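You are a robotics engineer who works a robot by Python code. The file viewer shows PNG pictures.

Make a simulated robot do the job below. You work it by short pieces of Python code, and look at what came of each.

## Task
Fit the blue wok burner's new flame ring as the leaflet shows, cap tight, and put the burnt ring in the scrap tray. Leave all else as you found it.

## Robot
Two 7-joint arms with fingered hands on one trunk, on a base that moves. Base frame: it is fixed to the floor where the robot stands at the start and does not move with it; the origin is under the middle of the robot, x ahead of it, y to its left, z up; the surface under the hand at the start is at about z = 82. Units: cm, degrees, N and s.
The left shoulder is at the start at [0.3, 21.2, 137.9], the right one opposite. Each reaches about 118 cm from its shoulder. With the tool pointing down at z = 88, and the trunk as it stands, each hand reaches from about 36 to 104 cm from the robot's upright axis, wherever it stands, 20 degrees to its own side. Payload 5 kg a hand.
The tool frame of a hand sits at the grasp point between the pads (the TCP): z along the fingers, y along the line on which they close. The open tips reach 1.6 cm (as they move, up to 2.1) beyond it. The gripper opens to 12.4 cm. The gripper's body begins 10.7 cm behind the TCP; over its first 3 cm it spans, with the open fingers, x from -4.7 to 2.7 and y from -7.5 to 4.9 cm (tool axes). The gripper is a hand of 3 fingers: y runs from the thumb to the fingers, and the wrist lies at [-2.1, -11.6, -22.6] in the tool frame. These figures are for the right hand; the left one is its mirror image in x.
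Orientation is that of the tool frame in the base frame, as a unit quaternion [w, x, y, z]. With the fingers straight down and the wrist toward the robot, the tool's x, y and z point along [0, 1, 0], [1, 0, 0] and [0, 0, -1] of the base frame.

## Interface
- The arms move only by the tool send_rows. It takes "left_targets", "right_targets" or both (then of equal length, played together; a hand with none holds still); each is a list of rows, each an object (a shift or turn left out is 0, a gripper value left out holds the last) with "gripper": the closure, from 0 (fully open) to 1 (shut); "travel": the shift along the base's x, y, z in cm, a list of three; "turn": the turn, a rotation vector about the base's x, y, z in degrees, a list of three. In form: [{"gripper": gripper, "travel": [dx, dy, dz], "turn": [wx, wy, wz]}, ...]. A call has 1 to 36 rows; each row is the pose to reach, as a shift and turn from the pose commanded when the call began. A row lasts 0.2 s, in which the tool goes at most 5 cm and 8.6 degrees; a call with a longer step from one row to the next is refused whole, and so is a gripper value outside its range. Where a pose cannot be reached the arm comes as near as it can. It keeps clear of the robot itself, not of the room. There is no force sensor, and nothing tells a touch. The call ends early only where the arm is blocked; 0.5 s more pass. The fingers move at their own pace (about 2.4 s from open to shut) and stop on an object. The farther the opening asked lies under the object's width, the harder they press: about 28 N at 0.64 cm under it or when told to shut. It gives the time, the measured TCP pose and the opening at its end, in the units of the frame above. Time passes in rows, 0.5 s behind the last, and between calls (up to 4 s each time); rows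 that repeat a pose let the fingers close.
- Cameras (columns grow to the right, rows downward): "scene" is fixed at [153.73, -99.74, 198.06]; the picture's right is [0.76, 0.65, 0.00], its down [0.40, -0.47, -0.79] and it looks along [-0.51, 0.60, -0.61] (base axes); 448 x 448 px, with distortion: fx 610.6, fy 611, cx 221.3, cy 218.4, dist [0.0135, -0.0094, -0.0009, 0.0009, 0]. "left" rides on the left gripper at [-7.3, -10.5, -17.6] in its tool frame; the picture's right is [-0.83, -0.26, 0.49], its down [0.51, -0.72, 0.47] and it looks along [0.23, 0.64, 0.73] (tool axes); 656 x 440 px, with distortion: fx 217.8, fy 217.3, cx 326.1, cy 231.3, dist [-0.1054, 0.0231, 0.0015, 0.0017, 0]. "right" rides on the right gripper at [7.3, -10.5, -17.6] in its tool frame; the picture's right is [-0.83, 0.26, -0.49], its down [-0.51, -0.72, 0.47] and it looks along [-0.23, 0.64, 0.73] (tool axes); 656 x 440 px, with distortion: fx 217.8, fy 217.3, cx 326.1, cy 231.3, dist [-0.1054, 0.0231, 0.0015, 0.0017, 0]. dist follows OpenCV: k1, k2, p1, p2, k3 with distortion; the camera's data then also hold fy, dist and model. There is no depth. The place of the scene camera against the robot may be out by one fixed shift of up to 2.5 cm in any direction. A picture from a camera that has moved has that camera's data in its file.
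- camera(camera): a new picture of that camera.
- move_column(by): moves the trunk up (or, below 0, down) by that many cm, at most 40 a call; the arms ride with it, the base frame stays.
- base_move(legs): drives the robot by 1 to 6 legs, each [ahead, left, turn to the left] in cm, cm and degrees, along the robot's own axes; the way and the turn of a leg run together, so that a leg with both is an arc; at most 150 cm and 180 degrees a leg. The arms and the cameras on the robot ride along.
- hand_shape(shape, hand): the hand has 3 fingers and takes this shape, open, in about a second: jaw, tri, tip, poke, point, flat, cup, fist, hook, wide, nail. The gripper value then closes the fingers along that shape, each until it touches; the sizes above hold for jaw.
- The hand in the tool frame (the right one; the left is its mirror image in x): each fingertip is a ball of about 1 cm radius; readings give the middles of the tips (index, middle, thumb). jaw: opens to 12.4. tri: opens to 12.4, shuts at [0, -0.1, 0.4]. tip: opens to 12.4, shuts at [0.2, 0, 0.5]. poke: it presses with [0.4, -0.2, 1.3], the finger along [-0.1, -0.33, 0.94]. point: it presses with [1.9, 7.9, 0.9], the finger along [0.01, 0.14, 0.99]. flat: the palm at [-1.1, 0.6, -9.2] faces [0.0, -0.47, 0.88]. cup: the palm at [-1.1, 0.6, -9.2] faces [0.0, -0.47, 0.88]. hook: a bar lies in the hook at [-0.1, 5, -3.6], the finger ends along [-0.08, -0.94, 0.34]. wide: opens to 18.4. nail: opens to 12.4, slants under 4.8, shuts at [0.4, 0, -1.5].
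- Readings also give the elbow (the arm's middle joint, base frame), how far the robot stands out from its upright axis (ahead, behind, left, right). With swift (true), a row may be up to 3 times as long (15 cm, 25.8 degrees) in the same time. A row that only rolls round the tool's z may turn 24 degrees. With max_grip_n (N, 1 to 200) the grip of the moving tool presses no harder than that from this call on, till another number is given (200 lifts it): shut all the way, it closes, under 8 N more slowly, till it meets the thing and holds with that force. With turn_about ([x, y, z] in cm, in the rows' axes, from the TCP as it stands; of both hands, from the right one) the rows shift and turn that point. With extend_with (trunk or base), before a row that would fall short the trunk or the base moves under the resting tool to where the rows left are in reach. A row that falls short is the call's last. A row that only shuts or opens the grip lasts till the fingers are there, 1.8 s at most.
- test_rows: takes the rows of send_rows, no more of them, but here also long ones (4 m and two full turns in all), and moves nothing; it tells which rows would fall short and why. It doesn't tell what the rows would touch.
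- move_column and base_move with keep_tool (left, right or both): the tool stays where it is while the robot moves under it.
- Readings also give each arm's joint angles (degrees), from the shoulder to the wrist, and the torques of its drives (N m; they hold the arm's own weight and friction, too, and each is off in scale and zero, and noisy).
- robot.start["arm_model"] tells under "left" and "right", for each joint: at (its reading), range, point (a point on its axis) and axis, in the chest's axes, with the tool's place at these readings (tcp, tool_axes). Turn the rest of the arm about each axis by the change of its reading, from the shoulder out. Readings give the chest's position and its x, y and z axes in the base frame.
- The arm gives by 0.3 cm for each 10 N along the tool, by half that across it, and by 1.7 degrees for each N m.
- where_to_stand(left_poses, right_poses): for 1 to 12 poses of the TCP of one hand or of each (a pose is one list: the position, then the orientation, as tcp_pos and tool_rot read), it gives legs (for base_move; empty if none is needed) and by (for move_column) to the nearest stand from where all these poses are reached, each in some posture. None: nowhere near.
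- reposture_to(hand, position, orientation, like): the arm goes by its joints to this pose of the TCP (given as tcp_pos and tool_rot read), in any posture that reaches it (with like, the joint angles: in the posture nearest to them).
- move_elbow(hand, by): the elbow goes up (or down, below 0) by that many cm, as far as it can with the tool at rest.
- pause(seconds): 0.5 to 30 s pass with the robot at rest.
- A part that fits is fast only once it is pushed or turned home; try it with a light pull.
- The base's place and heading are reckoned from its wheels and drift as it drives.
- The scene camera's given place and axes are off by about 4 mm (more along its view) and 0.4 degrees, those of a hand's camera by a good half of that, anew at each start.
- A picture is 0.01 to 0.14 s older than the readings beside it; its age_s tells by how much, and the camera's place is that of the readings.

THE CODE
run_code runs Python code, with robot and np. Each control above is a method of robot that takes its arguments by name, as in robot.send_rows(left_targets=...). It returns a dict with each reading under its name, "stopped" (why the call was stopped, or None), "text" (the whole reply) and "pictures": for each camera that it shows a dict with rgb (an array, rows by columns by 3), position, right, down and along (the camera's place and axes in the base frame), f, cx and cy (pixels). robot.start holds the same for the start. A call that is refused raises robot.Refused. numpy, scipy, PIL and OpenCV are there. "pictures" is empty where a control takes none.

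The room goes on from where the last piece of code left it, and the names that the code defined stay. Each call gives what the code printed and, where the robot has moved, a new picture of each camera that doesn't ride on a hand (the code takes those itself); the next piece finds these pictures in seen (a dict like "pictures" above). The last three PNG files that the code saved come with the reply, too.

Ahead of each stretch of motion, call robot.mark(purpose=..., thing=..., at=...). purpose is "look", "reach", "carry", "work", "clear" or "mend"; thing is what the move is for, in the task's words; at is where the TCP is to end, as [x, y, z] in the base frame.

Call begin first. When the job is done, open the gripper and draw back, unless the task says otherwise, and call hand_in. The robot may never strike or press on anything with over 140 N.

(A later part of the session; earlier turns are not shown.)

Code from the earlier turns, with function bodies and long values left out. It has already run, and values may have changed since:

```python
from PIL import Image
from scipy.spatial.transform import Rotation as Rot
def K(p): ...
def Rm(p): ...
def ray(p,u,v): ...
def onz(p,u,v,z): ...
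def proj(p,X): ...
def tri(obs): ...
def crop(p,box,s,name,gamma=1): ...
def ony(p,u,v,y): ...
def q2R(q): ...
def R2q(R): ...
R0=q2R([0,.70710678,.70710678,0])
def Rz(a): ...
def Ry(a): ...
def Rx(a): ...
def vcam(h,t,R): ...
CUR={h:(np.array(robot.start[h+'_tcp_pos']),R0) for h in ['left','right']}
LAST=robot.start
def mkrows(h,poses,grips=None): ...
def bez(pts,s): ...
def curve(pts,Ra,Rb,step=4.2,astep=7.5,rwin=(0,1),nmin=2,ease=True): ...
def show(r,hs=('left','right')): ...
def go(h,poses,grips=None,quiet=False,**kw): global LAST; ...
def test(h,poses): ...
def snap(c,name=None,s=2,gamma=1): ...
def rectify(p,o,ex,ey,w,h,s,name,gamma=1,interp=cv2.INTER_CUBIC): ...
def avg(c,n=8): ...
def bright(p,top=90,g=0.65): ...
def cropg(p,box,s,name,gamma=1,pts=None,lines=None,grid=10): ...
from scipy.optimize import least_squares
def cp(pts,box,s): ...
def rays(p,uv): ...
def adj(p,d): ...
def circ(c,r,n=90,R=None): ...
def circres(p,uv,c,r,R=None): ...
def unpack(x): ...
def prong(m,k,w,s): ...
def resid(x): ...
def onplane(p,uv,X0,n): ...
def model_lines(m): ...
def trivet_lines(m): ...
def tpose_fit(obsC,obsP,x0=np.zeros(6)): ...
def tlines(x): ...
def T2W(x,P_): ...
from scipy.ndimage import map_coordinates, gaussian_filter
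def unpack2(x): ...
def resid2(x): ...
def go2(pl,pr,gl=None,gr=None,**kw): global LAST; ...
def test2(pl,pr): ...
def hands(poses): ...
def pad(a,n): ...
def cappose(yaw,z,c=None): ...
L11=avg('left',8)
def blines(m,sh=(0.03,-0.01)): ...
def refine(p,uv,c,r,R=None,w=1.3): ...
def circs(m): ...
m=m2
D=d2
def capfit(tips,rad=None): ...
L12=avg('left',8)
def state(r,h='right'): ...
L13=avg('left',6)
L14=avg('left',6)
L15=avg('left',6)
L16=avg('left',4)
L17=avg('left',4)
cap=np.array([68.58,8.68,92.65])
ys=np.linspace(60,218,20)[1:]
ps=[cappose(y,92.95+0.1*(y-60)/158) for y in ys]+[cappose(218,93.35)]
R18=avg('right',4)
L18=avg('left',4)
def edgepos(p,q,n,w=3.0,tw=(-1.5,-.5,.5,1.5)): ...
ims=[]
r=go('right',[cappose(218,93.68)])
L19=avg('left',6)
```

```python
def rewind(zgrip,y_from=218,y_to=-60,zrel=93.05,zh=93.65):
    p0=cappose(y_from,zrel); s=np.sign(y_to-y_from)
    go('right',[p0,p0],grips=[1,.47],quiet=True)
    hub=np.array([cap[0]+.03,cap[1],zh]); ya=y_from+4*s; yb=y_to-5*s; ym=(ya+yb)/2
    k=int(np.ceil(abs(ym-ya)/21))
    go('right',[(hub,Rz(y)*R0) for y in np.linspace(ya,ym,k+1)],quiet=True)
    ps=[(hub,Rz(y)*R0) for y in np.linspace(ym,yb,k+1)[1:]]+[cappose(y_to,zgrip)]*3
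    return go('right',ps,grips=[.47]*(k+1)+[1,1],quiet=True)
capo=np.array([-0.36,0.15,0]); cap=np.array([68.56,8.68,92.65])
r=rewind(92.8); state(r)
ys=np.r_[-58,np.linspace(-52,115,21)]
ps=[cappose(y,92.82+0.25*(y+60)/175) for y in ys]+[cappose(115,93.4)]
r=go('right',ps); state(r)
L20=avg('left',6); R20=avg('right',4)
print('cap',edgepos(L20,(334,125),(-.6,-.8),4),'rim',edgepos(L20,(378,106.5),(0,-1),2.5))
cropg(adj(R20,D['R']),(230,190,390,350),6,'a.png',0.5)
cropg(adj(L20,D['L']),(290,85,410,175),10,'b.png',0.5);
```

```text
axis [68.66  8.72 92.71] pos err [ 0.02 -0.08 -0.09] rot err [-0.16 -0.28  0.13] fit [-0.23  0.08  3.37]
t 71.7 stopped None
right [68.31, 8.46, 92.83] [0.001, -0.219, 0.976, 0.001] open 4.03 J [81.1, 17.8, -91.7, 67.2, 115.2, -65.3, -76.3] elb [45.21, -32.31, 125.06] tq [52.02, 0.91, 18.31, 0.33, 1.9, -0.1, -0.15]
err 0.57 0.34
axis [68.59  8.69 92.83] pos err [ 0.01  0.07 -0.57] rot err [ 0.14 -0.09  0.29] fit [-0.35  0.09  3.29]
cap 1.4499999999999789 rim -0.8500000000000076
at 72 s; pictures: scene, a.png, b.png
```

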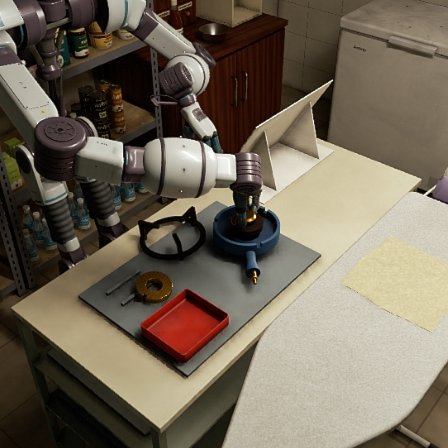

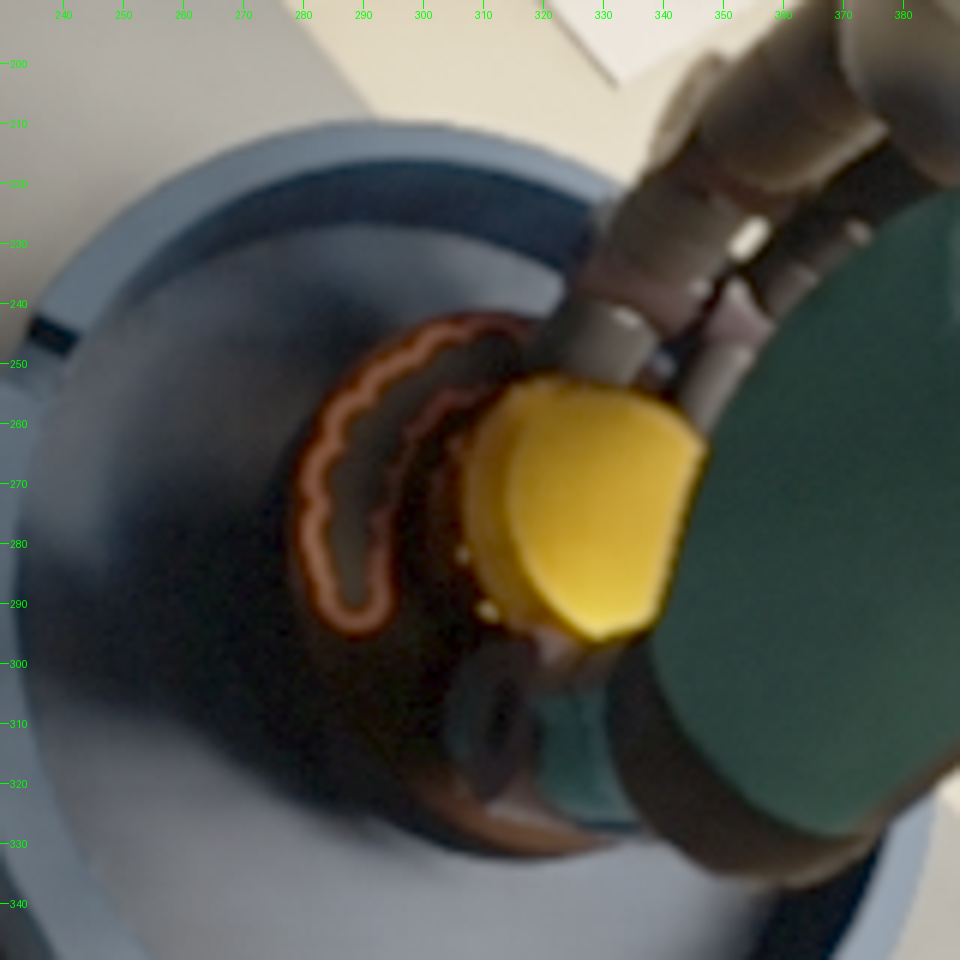

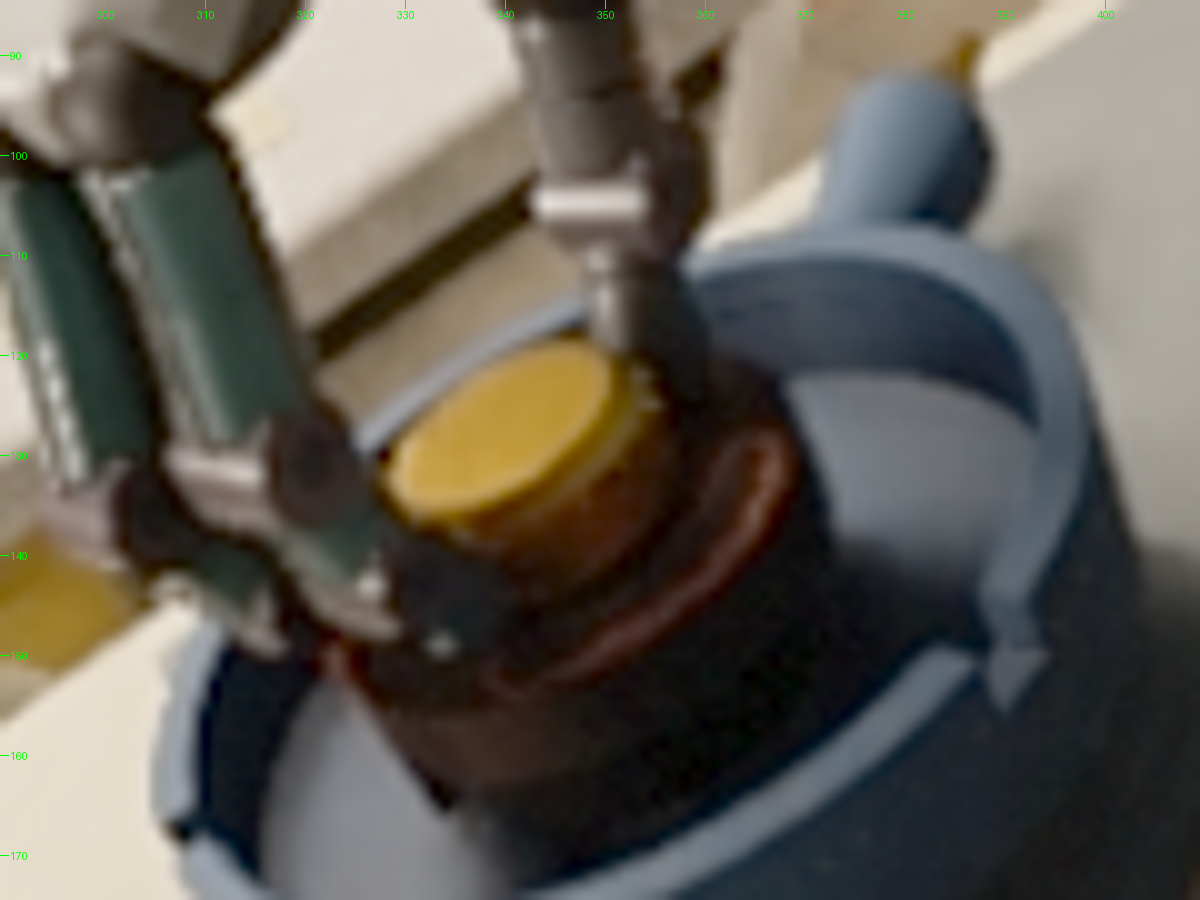

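```python
ys=np.linspace(115,218,14)[1:]
ps=[cappose(y,93.15) for y in ys]+[cappose(218,93.5)]
r=go('right',ps); state(r)
L21=avg('left',6)
cropg(adj(L21,D['L']),(290,85,410,175),10,'b.png',0.5);
```

```text
t 74.9 stopped None
right [68.97, 8.46, 93.09] [0.0, 0.899, -0.437, -0.003] open 4.01 J [84.9, -5.8, -101.3, 42.4, 97.0, -110.9, -168.3] elb [46.41, -12.72, 127.47] tq [56.5, -4.31, 12.28, -2.78, -0.36, -1.42, -0.16]
err 0.42 0.38
axis [68.69  8.69 93.09] pos err [ 0.07 -0.03 -0.41] rot err [0.15 0.31 0.15] fit [-0.35  0.07  3.3 ]
at 75 s; pictures: scene, b.png
```

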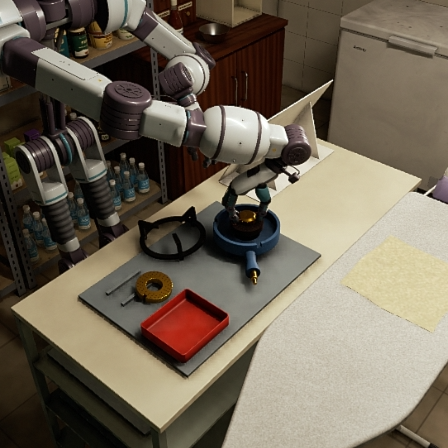

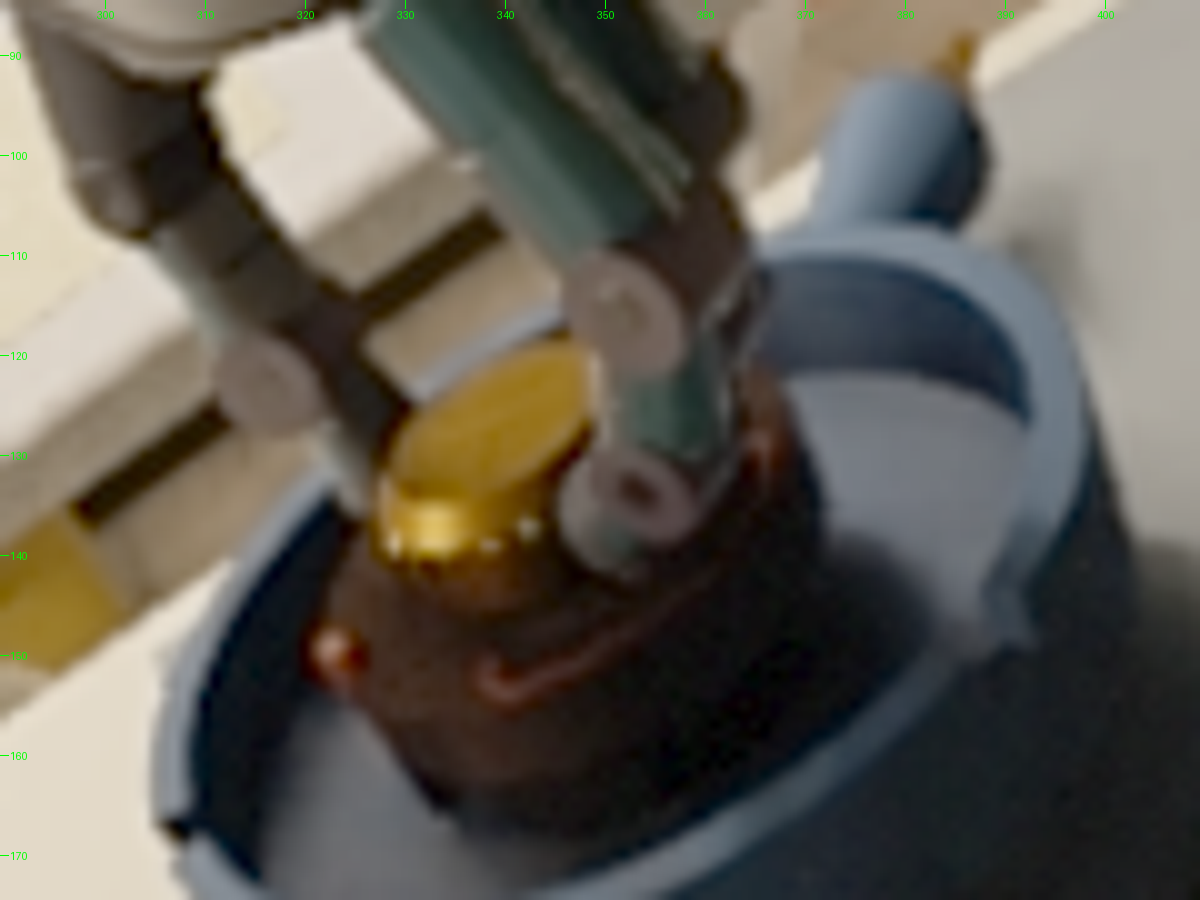

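```python
def stroke(ya,yb,za,zb,tail=()):
    s=np.sign(yb-ya); n=int(np.ceil((abs(yb-ya)-8)/8.4)); ys=np.r_[ya+2*s,np.linspace(ya+8*s,yb,n+1)]
    ps=[cappose(y,za+(zb-za)*(y-ya)/(yb-ya)) for y in ys]+list(tail)
    if abs(yb-ya)>175:
        h=len(ps)//2; r=go('right',ps[:h],quiet=True); state(r); ps=ps[h:]
    r=go('right',ps); state(r); return r
r=rewind(92.9,zrel=93.1,zh=93.65); state(r)
r=stroke(-60,218,92.95,93.25,[cappose(218,93.6)])
L22=avg('left',6)
cropg(adj(L22,D['L']),(290,85,410,175),10,'b.png',0.5);
```

```text
axis [68.56  8.78 92.89] pos err [ 0.2   0.01 -0.01] rot err [-0.05 -0.25  0.02] fit [-0.49 -0.03  3.36]
axis [68.52  8.63 92.98] pos err [-0.07  0.09 -0.12] rot err [ 0.35  0.08 -0.05] fit [-0.42  0.02  3.29]
t 90.5 stopped None
right [69.1, 8.38, 93.21] [0.002, 0.899, -0.437, 0.0] open 4.12 J [85.2, -6.1, -102.1, 41.9, 97.3, -110.8, -168.5] elb [46.32, -12.78, 127.76] tq [53.48, -5.5, 12.06, -2.34, 0.33, -1.28, -0.27]
err 0.45 0.27
axis [68.71  8.76 93.21] pos err [ 0.2  -0.11 -0.39] rot err [-0.21  0.1   0.15] fit [-0.54  0.07  3.29]
at 91 s; pictures: scene, b.png
```

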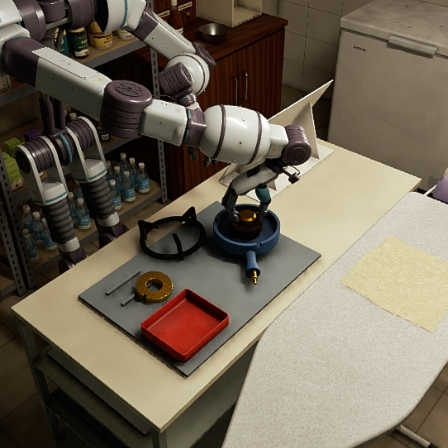

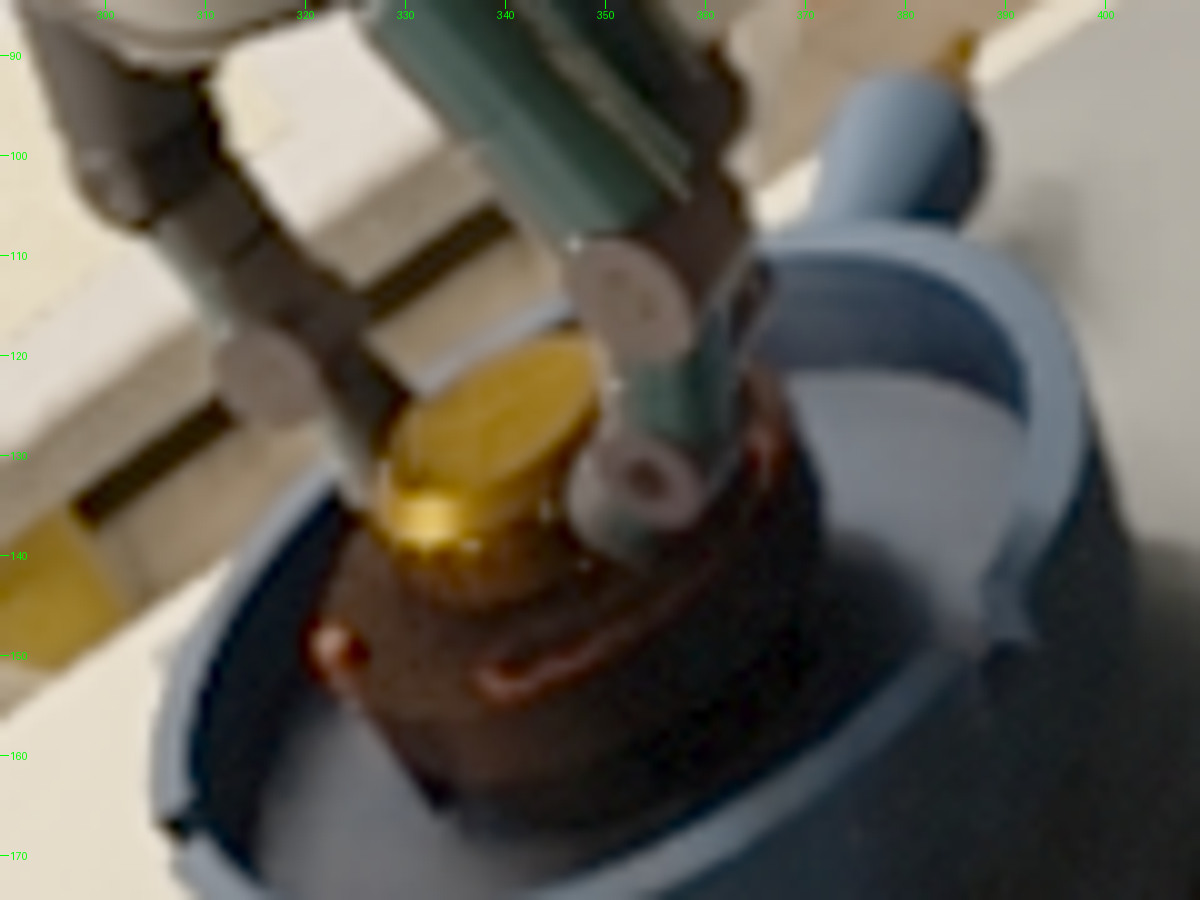

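```python
r=rewind(93.0,zrel=93.2,zh=93.65); state(r)
r=stroke(-60,218,93.1,93.4,[cappose(218,93.7)])
L23=avg('left',6)
cropg(adj(L23,D['L']),(290,85,410,175),10,'b.png',0.5);
```

```text
axis [68.35  8.71 92.89] pos err [ 0.02  0.04 -0.11] rot err [-0.17  0.19 -0.09] fit [-0.57  0.04  3.33]
axis [68.68  8.69 93.14] pos err [ 0.14  0.14 -0.11] rot err [ 0.09 -0.24  0.18] fit [-0.36  0.02  3.27]
t 106.2 stopped None
right [68.95, 8.5, 93.19] [-0.001, 0.899, -0.437, -0.002] open 3.99 J [85.0, -6.0, -102.0, 42.2, 97.4, -110.6, -168.7] elb [46.34, -12.51, 127.66] tq [55.4, -4.5, 12.29, -3.37, -0.24, -1.74, -0.16]
err 0.51 0.3
axis [68.6   8.81 93.19] pos err [ 0.05  0.01 -0.51] rot err [0.2  0.16 0.15] fit [-0.46  0.08  3.29]
at 106 s; pictures: scene, b.png
```

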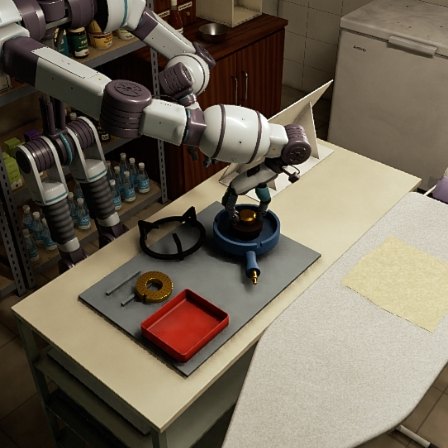

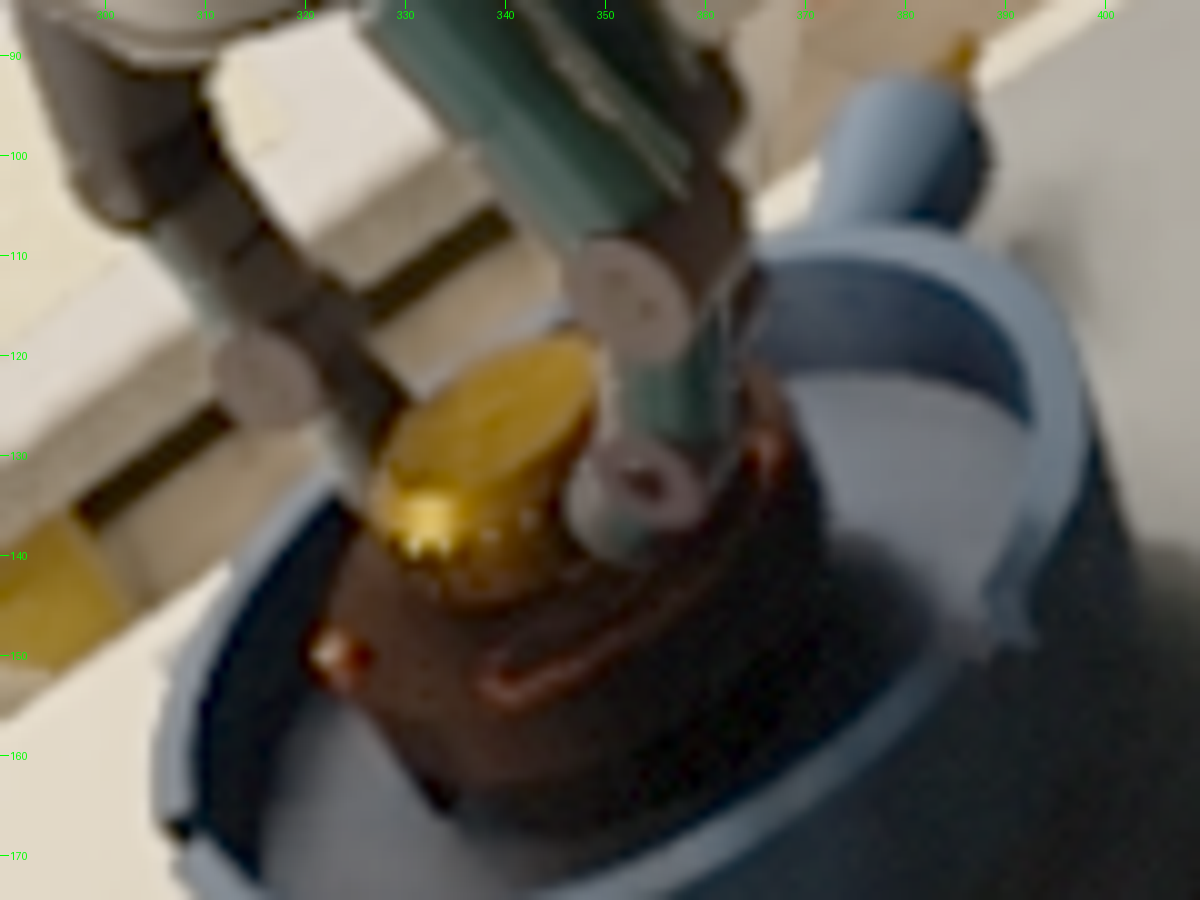

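```python
def reg(a,b,box):
    ys,xs=np.mgrid[box[1]:box[3]:.5,box[0]:box[2]:.5]
    A=np.stack([map_coordinates(gaussian_filter(a['f32'][...,c],.6),[ys,xs],order=3) for c in range(3)])
    Bs=[gaussian_filter(b['f32'][...,c],.6) for c in range(3)]
    def f(x): return (np.stack([map_coordinates(B,[ys+x[1],xs+x[0]],order=3) for B in Bs])*x[2]-A).ravel()
    return least_squares(f,[0,0,1.],loss='soft_l1',f_scale=5,diff_step=None,x_scale=[1,1,.1]).x[:2]
for nm,p in dict(L18=L18,L19=L19,L21=L21,L22=L22,L23=L23).items():
    a=reg(L15,p,(327,122,345,142)); b=reg(L15,p,(365,100,400,130)); print(nm,a,b,'rel',a-b, 'rise cm',round(-((a-b)@[.52,.85])/4.6,2))
print(proj(adj(L23,D['L']),[[68.6,8.7,93],[68.6,8.7,94]]))
```

```text
L18 [-0.49 -0.21] [-0.22  0.23] rel [-0.27 -0.44] rise cm 0.11
L19 [-0.33 -0.09] [-0.01  0.32] rel [-0.32 -0.41] rise cm 0.11
L21 [-1.04 -0.68] [-0.28  0.21] rel [-0.76 -0.89] rise cm 0.25
L22 [-1.22 -1.44] [-0.3   0.02] rel [-0.92 -1.46] rise cm 0.37
L23 [-1.33 -1.62] [-0.16  0.34] rel [-1.17 -1.96] rise cm 0.49
[[339.61 129.13]
 [337.07 124.68]]
at 106 s; pictures: none, as the robot has not moved
```

```python
def stroke(ya,yb,za,zb,tail=(),step=13.5,quiet=True):
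    s=np.sign(yb-ya); n=int(np.ceil((abs(yb-ya)-20)/step)); ys=np.r_[ya+4*s,np.linspace(ya+13*s,yb-7*s,n+1),yb]
    ps=[cappose(y,za+(zb-za)*(y-ya)/(yb-ya)) for y in ys]+list(tail)
    if abs(yb-ya)>175:
        h=len(ps)//2; r=go('right',ps[:h],quiet=True); state(r); ps=ps[h:]
    r=go('right',ps,quiet=quiet); state(r); return r
total=1390; zg=93.1
for k in range(2):
    r=rewind(zg,zrel=zg+0.15,zh=max(93.65,zg+.3)); state(r)
    try: r=stroke(-60,218,zg+.05,zg+.3,[cappose(218,zg+.7)])
    except robot.Refused as ex:
        print('refused',ex); r=stroke(-60,218,zg+.05,zg+.3,[cappose(218,zg+.7)],step=8.3)
    total+=278; ze=r['right_tcp_pos'][2]-CUR['right'][0][2]
    p=avg('left',4); a=reg(L15,p,(327,122,345,142)); b=reg(L15,p,(365,100,400,130))
    print('t',r['t'],'total',total,'z err',round(ze,2),'burner px',b,'rise',round(-((a-b)@[.52,.85])/4.6,2),r['right_joint torques'])
    if ze>-0.22: break
    zg+=0.12
cropg(adj(p,D['L']),(290,85,410,175),10,'b.png',0.5);
```

```text
axis [68.37  8.55 92.95] pos err [ 0.16 -0.02 -0.15] rot err [ 0.03 -0.11  0.27] fit [-0.72  0.07  3.37]
axis [68.76  8.77 93.38] pos err [0.18 0.25 0.1 ] rot err [ 0.1  -0.24  0.43] fit [-0.41 -0.01  3.3 ]
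axis [68.69  8.96 93.88] pos err [ 0.26 -0.03  0.08] rot err [ 0.16 -0.2  -0.21] fit [-0.68  0.06  3.36]
t 121.0 total 1668 z err 0.08 burner px [-0.08  0.14] rise 1.38 [46.1, -3.24, 8.62, -2.8, 0.26, -1.45, -0.32]
at 121 s; pictures: scene, b.png
```

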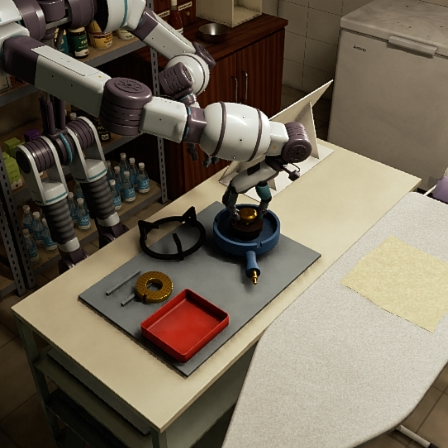

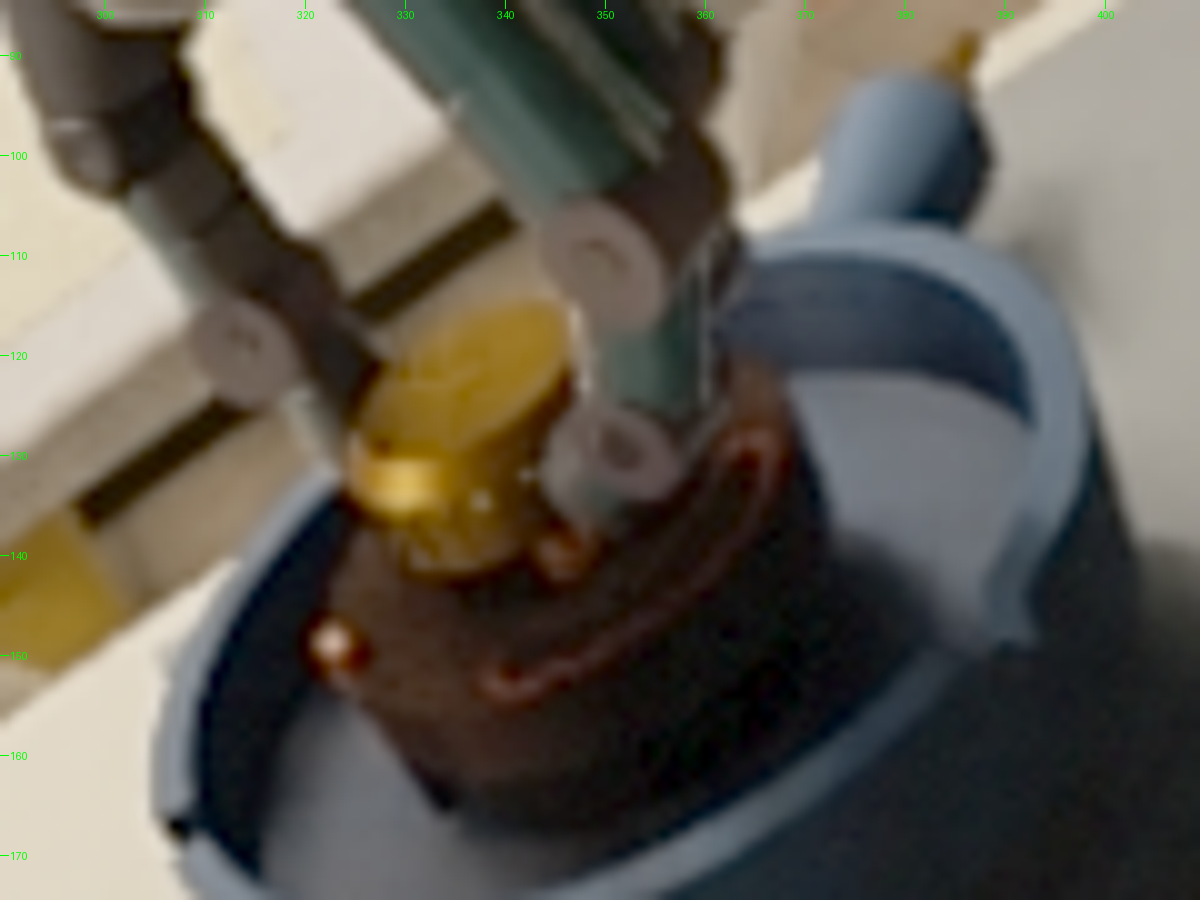

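```python
RC0=avg('right',8); rc0=LAST; CAPFREE=CUR['right']
cropg(adj(RC0,D['R']),(230,190,390,350),6,'a.png',0.5)
tr,Rr_=CUR['right']; tl,Rl_=CUR['left']
wait=np.array([52,-42,106.]); Rw=Rz(150)*R0
pr=curve([tr,tr+[0,0,9],[68,-8,108],[58,-32,107],wait],Rr_,Rw,step=3.8,rwin=(.1,.95))
ringo=np.array([0.35,0.05,0])
def ringpose(c,yaw,Rt=None,zoff=0.0):
    R=(Rt if Rt is not None else Rot.identity())*Rz(yaw)*R0; return (np.array(c,float)-R.apply(ringo+[0,0,zoff]),R)
B=np.array([68.62,8.7])
pre=ringpose([B[0],B[1],96.0],0)
pl=curve([tl,[52,16,101],[68,9,103],pre[0]],Rl_,pre[1],step=3.6)
n=max(len(pr),len(pl)+8); pl=[(tl,Rl_)]*(n-len(pl))+pl; pr=pad(pr,n)
for a,b in zip(pl,pr): print(a[0],b[0])
more=[ringpose([B[0],B[1],90.6],0),ringpose([B[0],B[1],96],0),ringpose([75,-15,97],-45),ringpose([78.4,-27,92],-70),ringpose([78.4,-27,84.8],-70),ringpose([78.4,-27,92],-70),ringpose([63,-23,92],-81),ringpose([63,-23,85],-81),ringpose([63,-23,92],-70),ringpose([65,-10,98],0),ringpose([B[0],B[1],97],86),ringpose([B[0],B[1],90.7],86)]
test2(pl+more,pad(pr,n+len(more)))
```

```text
[42. 19. 96.] [68.88  8.17 95.78]
[42. 19. 96.] [68.66  6.23 98.83]
[42. 19. 96.] [ 68.21   3.35 101.01]
[42. 19. 96.] [ 67.59   0.11 102.59]
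[42. 19. 96.] [ 66.84  -3.27 103.75]
[42. 19. 96.] [ 65.97  -6.71 104.64]
[42. 19. 96.] [ 65.01 -10.17 105.31]
[42. 19. 96.] [ 63.97 -13.64 105.81]
[43.67 18.48 96.78] [ 62.85 -17.1  106.18]
[46.75 17.44 98.  ] [ 61.65 -20.55 106.43]
[49.89 16.31 98.99] [ 60.38 -23.97 106.58]
[53.06 15.11 99.75] [ 59.04 -27.37 106.64]
[ 56.26  13.84 100.28] [ 57.62 -30.74 106.63]
[ 59.47  12.52 100.52] [ 56.12 -34.07 106.53]
[ 62.67  11.16 100.38] [ 54.53 -37.36 106.37]
[65.75  9.79 99.59] [ 52.82 -40.58 106.13]
[68.16  8.61 97.48] [ 52. -42. 106.]
[68.57  8.35 96.  ] [ 52. -42. 106.]
every row is in reach
left fingertips at the last pose, as now bent (base frame): [[70.0, 11.0, 90.2], [67.6, 11.2, 90.2], [68.8, 6.0, 90.3]]
right fingertips at the last pose, as now bent (base frame): [[49.1, -41.3, 105.5], [50.1, -39.0, 105.5], [55.0, -43.4, 105.7]]
at 121 s; pictures: scene, a.png
```

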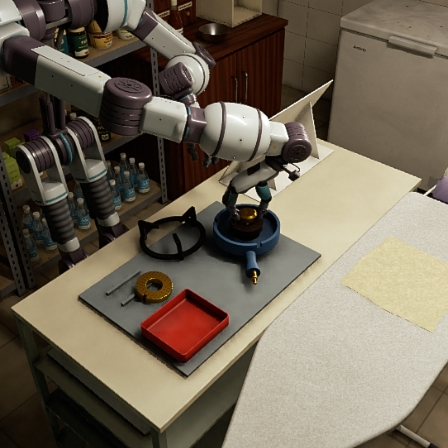

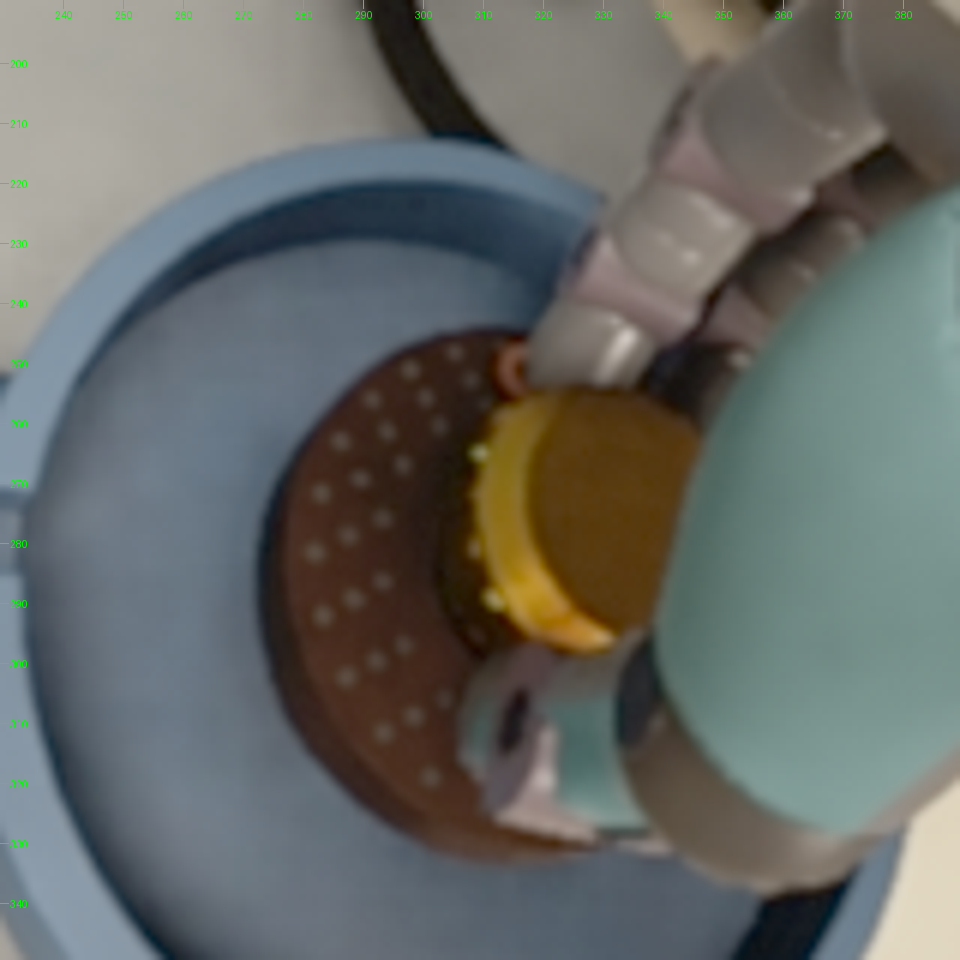

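```python
robot.mark(purpose='carry',thing='cap',at=[52,-42,106])
gl=[.75]*6+list(np.linspace(.69,.06,n-6))
r=go2(pl,pr,gl,None)
L24=avg('left',8); R24=avg('right',6); S24=avg('scene',6)
def blines2(m,c,ks=('ro','bo','bi')):
    C=circs(m); return [circ([c[0],c[1],C[k][0][2]],C[k][1]) for k in ks]
cropg(adj(L24,D['L']),(280,190,440,370),7,'a.png',0.5,lines=blines2(m,B))
cropg(adj(R24,D['R']),(230,190,390,350),5,'b.png',0.5);
```

```text
t 125.1 stopped None
left [68.69, 8.22, 95.99] [0.001, 0.708, 0.707, -0.001] open 8.86 J [40.7, 24.8, -39.6, 106.2, 17.0, -87.7, 42.3] elb [27.63, 39.32, 102.46] tq [30.28, 6.72, 14.51, 16.5, -0.87, 1.08, 0.08]
right [52.12, -41.94, 106.09] [-0.001, -0.501, 0.866, 0.001] open 4.02 J [99.4, 65.1, -105.0, 93.4, 121.6, -98.0, -123.3] elb [23.38, -63.38, 138.11] tq [30.46, -1.73, 14.66, -2.84, 1.14, -1.02, -0.23]
left err [ 0.12 -0.13 -0.01] [-0.16  0.   -0.08] [[-0.86, 5.4, 0.51], [1.54, 5.35, 0.47], [-0.02, -5.5, 0.43]]
right err [0.12 0.06 0.09] [0.04 0.16 0.1 ] [[0.93, 3.01, 0.47], [-1.61, 3.12, 0.46], [0.05, -3.24, 0.32]]
at 125 s; pictures: scene, a.png, b.png
```

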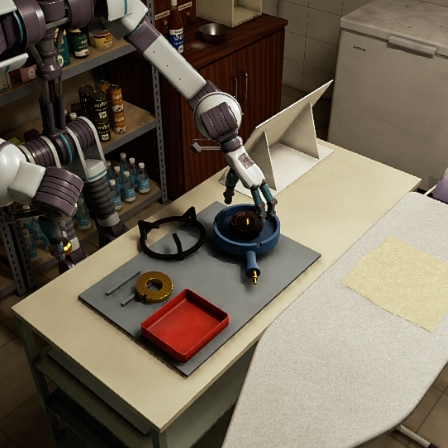

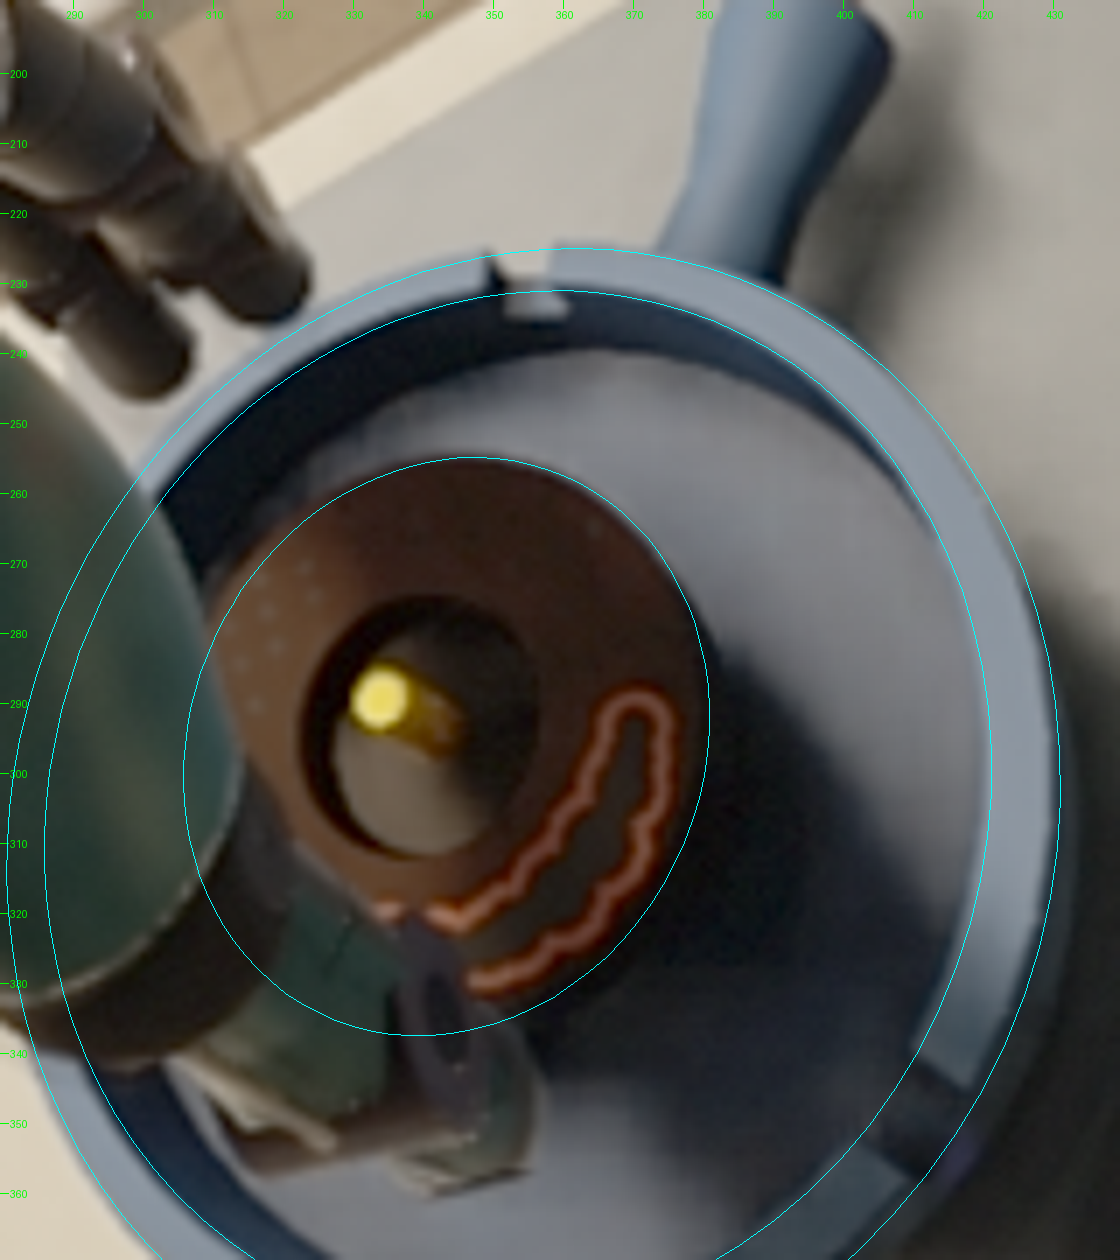

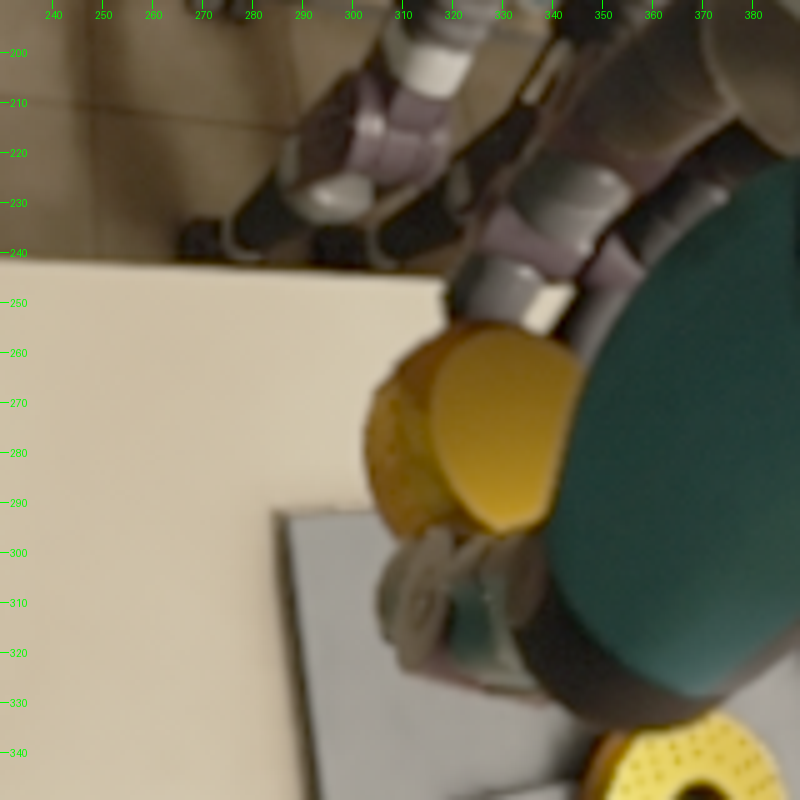

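```python
a24=adj(L24,D['L']); b24=((280,190),7)
def onaxis(p,uv,c):
    zs=np.linspace(84,96,1201); e=np.linalg.norm(proj(p,np.c_[np.full_like(zs,c[0]),np.full_like(zs,c[1]),zs])-uv,axis=1); return zs[e.argmin()],e.min()
print('stud top',onaxis(a24,cp([(380,698)],*b24)[0],B),'stud base',onaxis(a24,cp([(440,732)],*b24)[0],B))
op=robot.camera(camera='left').get('left_opening'); print(op)
robot.mark(purpose='reach',thing='burnt ring',at=[68.6,8.4,90.6])
off=np.array([-0.08,0.1,0])
zs=(95.4,94.2,92.6,91.2,90.6,90.6,90.6)
ps=[ringpose(np.r_[B,z]+off,0) for z in zs]
r=go('left',ps,grips=[.06]*4+[.08,1,1]); state(r,'left'); print(r['left_fingertips'])
L25=avg('left',6)
cropg(adj(L25,D['L']),(270,170,440,370),6,'a.png',0.5,lines=blines2(m,B));
```

```text
stud top (np.float64(92.6), np.float64(0.09743772781147671)) stud base (np.float64(90.44), np.float64(0.2070923250260016))
None
t 128.4 stopped None
left [68.48, 8.32, 90.57] [0.001, 0.707, 0.707, -0.001] open 9.07 J [37.8, 25.2, -41.0, 103.4, 14.8, -82.0, 43.1] elb [25.57, 39.32, 101.76] tq [31.01, 6.97, 14.71, 18.5, -0.58, 1.56, 0.09]
err 0.13 0.16
axis [68.55  8.88 90.57] pos err [-0.01 -0.13 -0.03] rot err [-0.16  0.    0.  ] fit [0.56 0.07 5.51]
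[[-0.86, 5.4, 0.51], [1.54, 5.5, 0.53], [-0.01, -5.41, 0.43]]
at 128 s; pictures: scene, a.png
```

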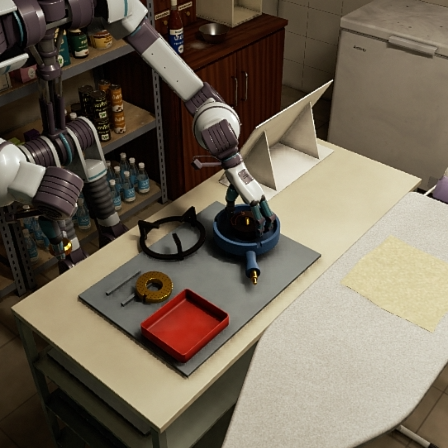

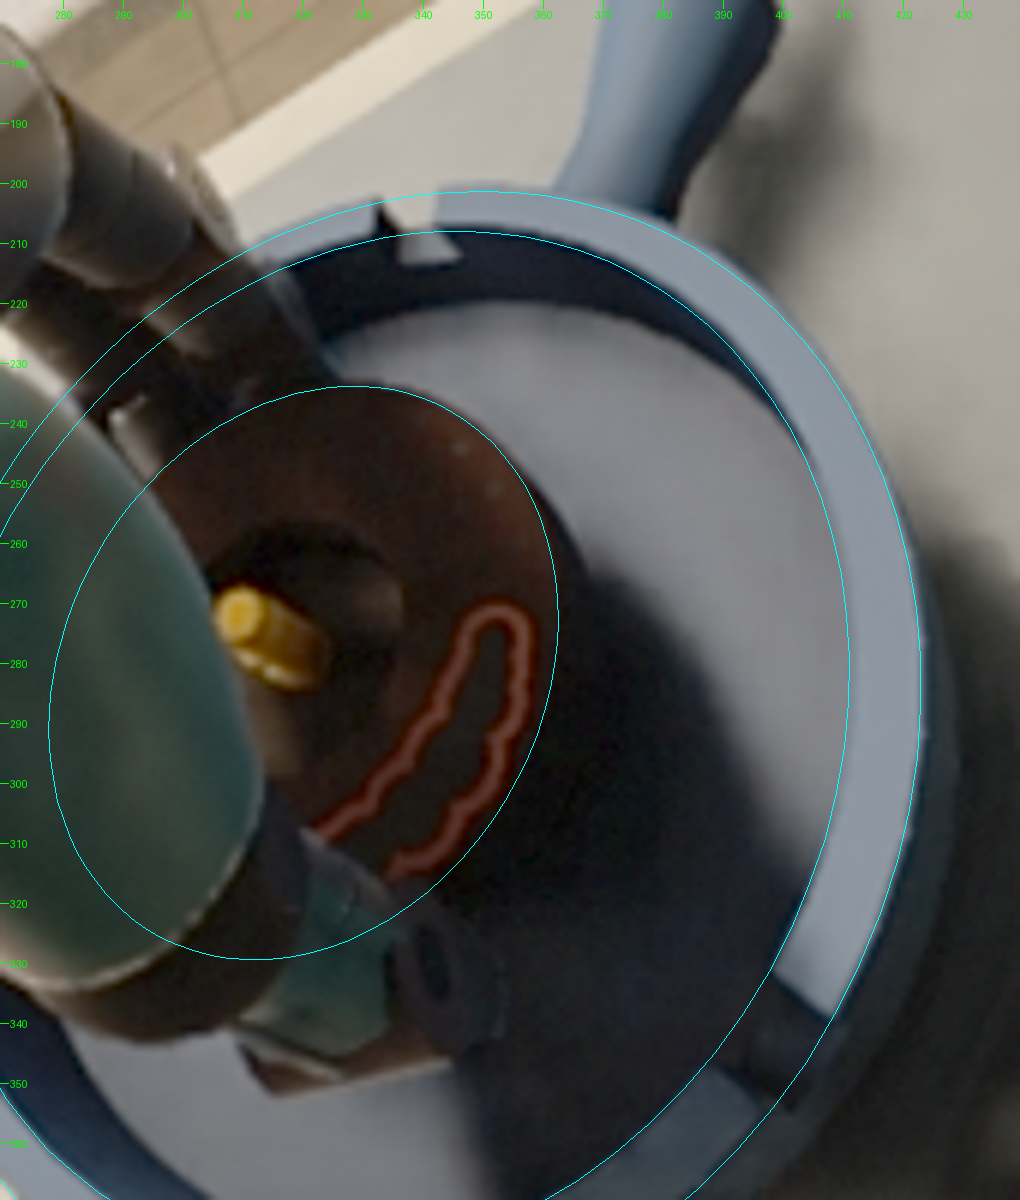

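```python
robot.mark(purpose='carry',thing='burnt ring',at=[78.4,-27.3,84.8])
tl,Rl_=CUR['left']
r=go('left',[(tl+[0,0,z],Rl_) for z in (0.4,1.2,2.4,3.7,4.8)]); state(r,'left')
ok=abs(r['left_tcp_pos'][2]-CUR['left'][0][2])<0.25 and 8.5<r['left_opening']<9.6
L26=avg('left',4)
if ok:
    tl,Rl_=CUR['left']; tp_=ringpose([78.4,-27.0,91.5],-68)
    r=go('left',curve([tl,tl+[0,-1,5],[77,-24,100],tp_[0]],Rl_,tp_[1],step=3.8,rwin=(.05,.95)))
L27=avg('left',6); S27=avg('scene',8)
cropg(adj(L26,D['L']),(270,170,440,370),5,'a.png',0.5)
cropg(adj(L27,D['L']),(230,150,530,420),4,'b.png',0.6)
cropg(adj(S27,D['S']),(200,185,290,275),10,'c.png',0.55);
```

```text
t 129.9 stopped None
left [68.64, 8.3, 95.45] [0.001, 0.707, 0.707, -0.001] open 9.03 J [40.3, 25.0, -39.6, 106.3, 16.7, -87.1, 42.4] elb [27.01, 39.5, 102.83] tq [33.59, 5.56, 15.45, 18.68, -1.11, 1.38, 0.05]
err 0.22 0.16
axis [68.69  8.63 95.45] pos err [ 0.15 -0.15  0.05] rot err [-0.16  0.    0.  ] fit [0.33 0.05 5.48]
t 132.8 stopped None
left [77.93, -27.24, 91.62] [0.0, 0.982, 0.19, -0.001] open 9.04 J [67.3, -5.6, -60.6, 47.1, 64.0, -57.1, -28.4] elb [42.55, 13.34, 115.69] tq [45.34, -13.77, 14.82, 18.41, 1.34, 1.56, -0.03]
err 0.23 0.15
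at 133 s; pictures: scene, a.png, b.png, c.png
```

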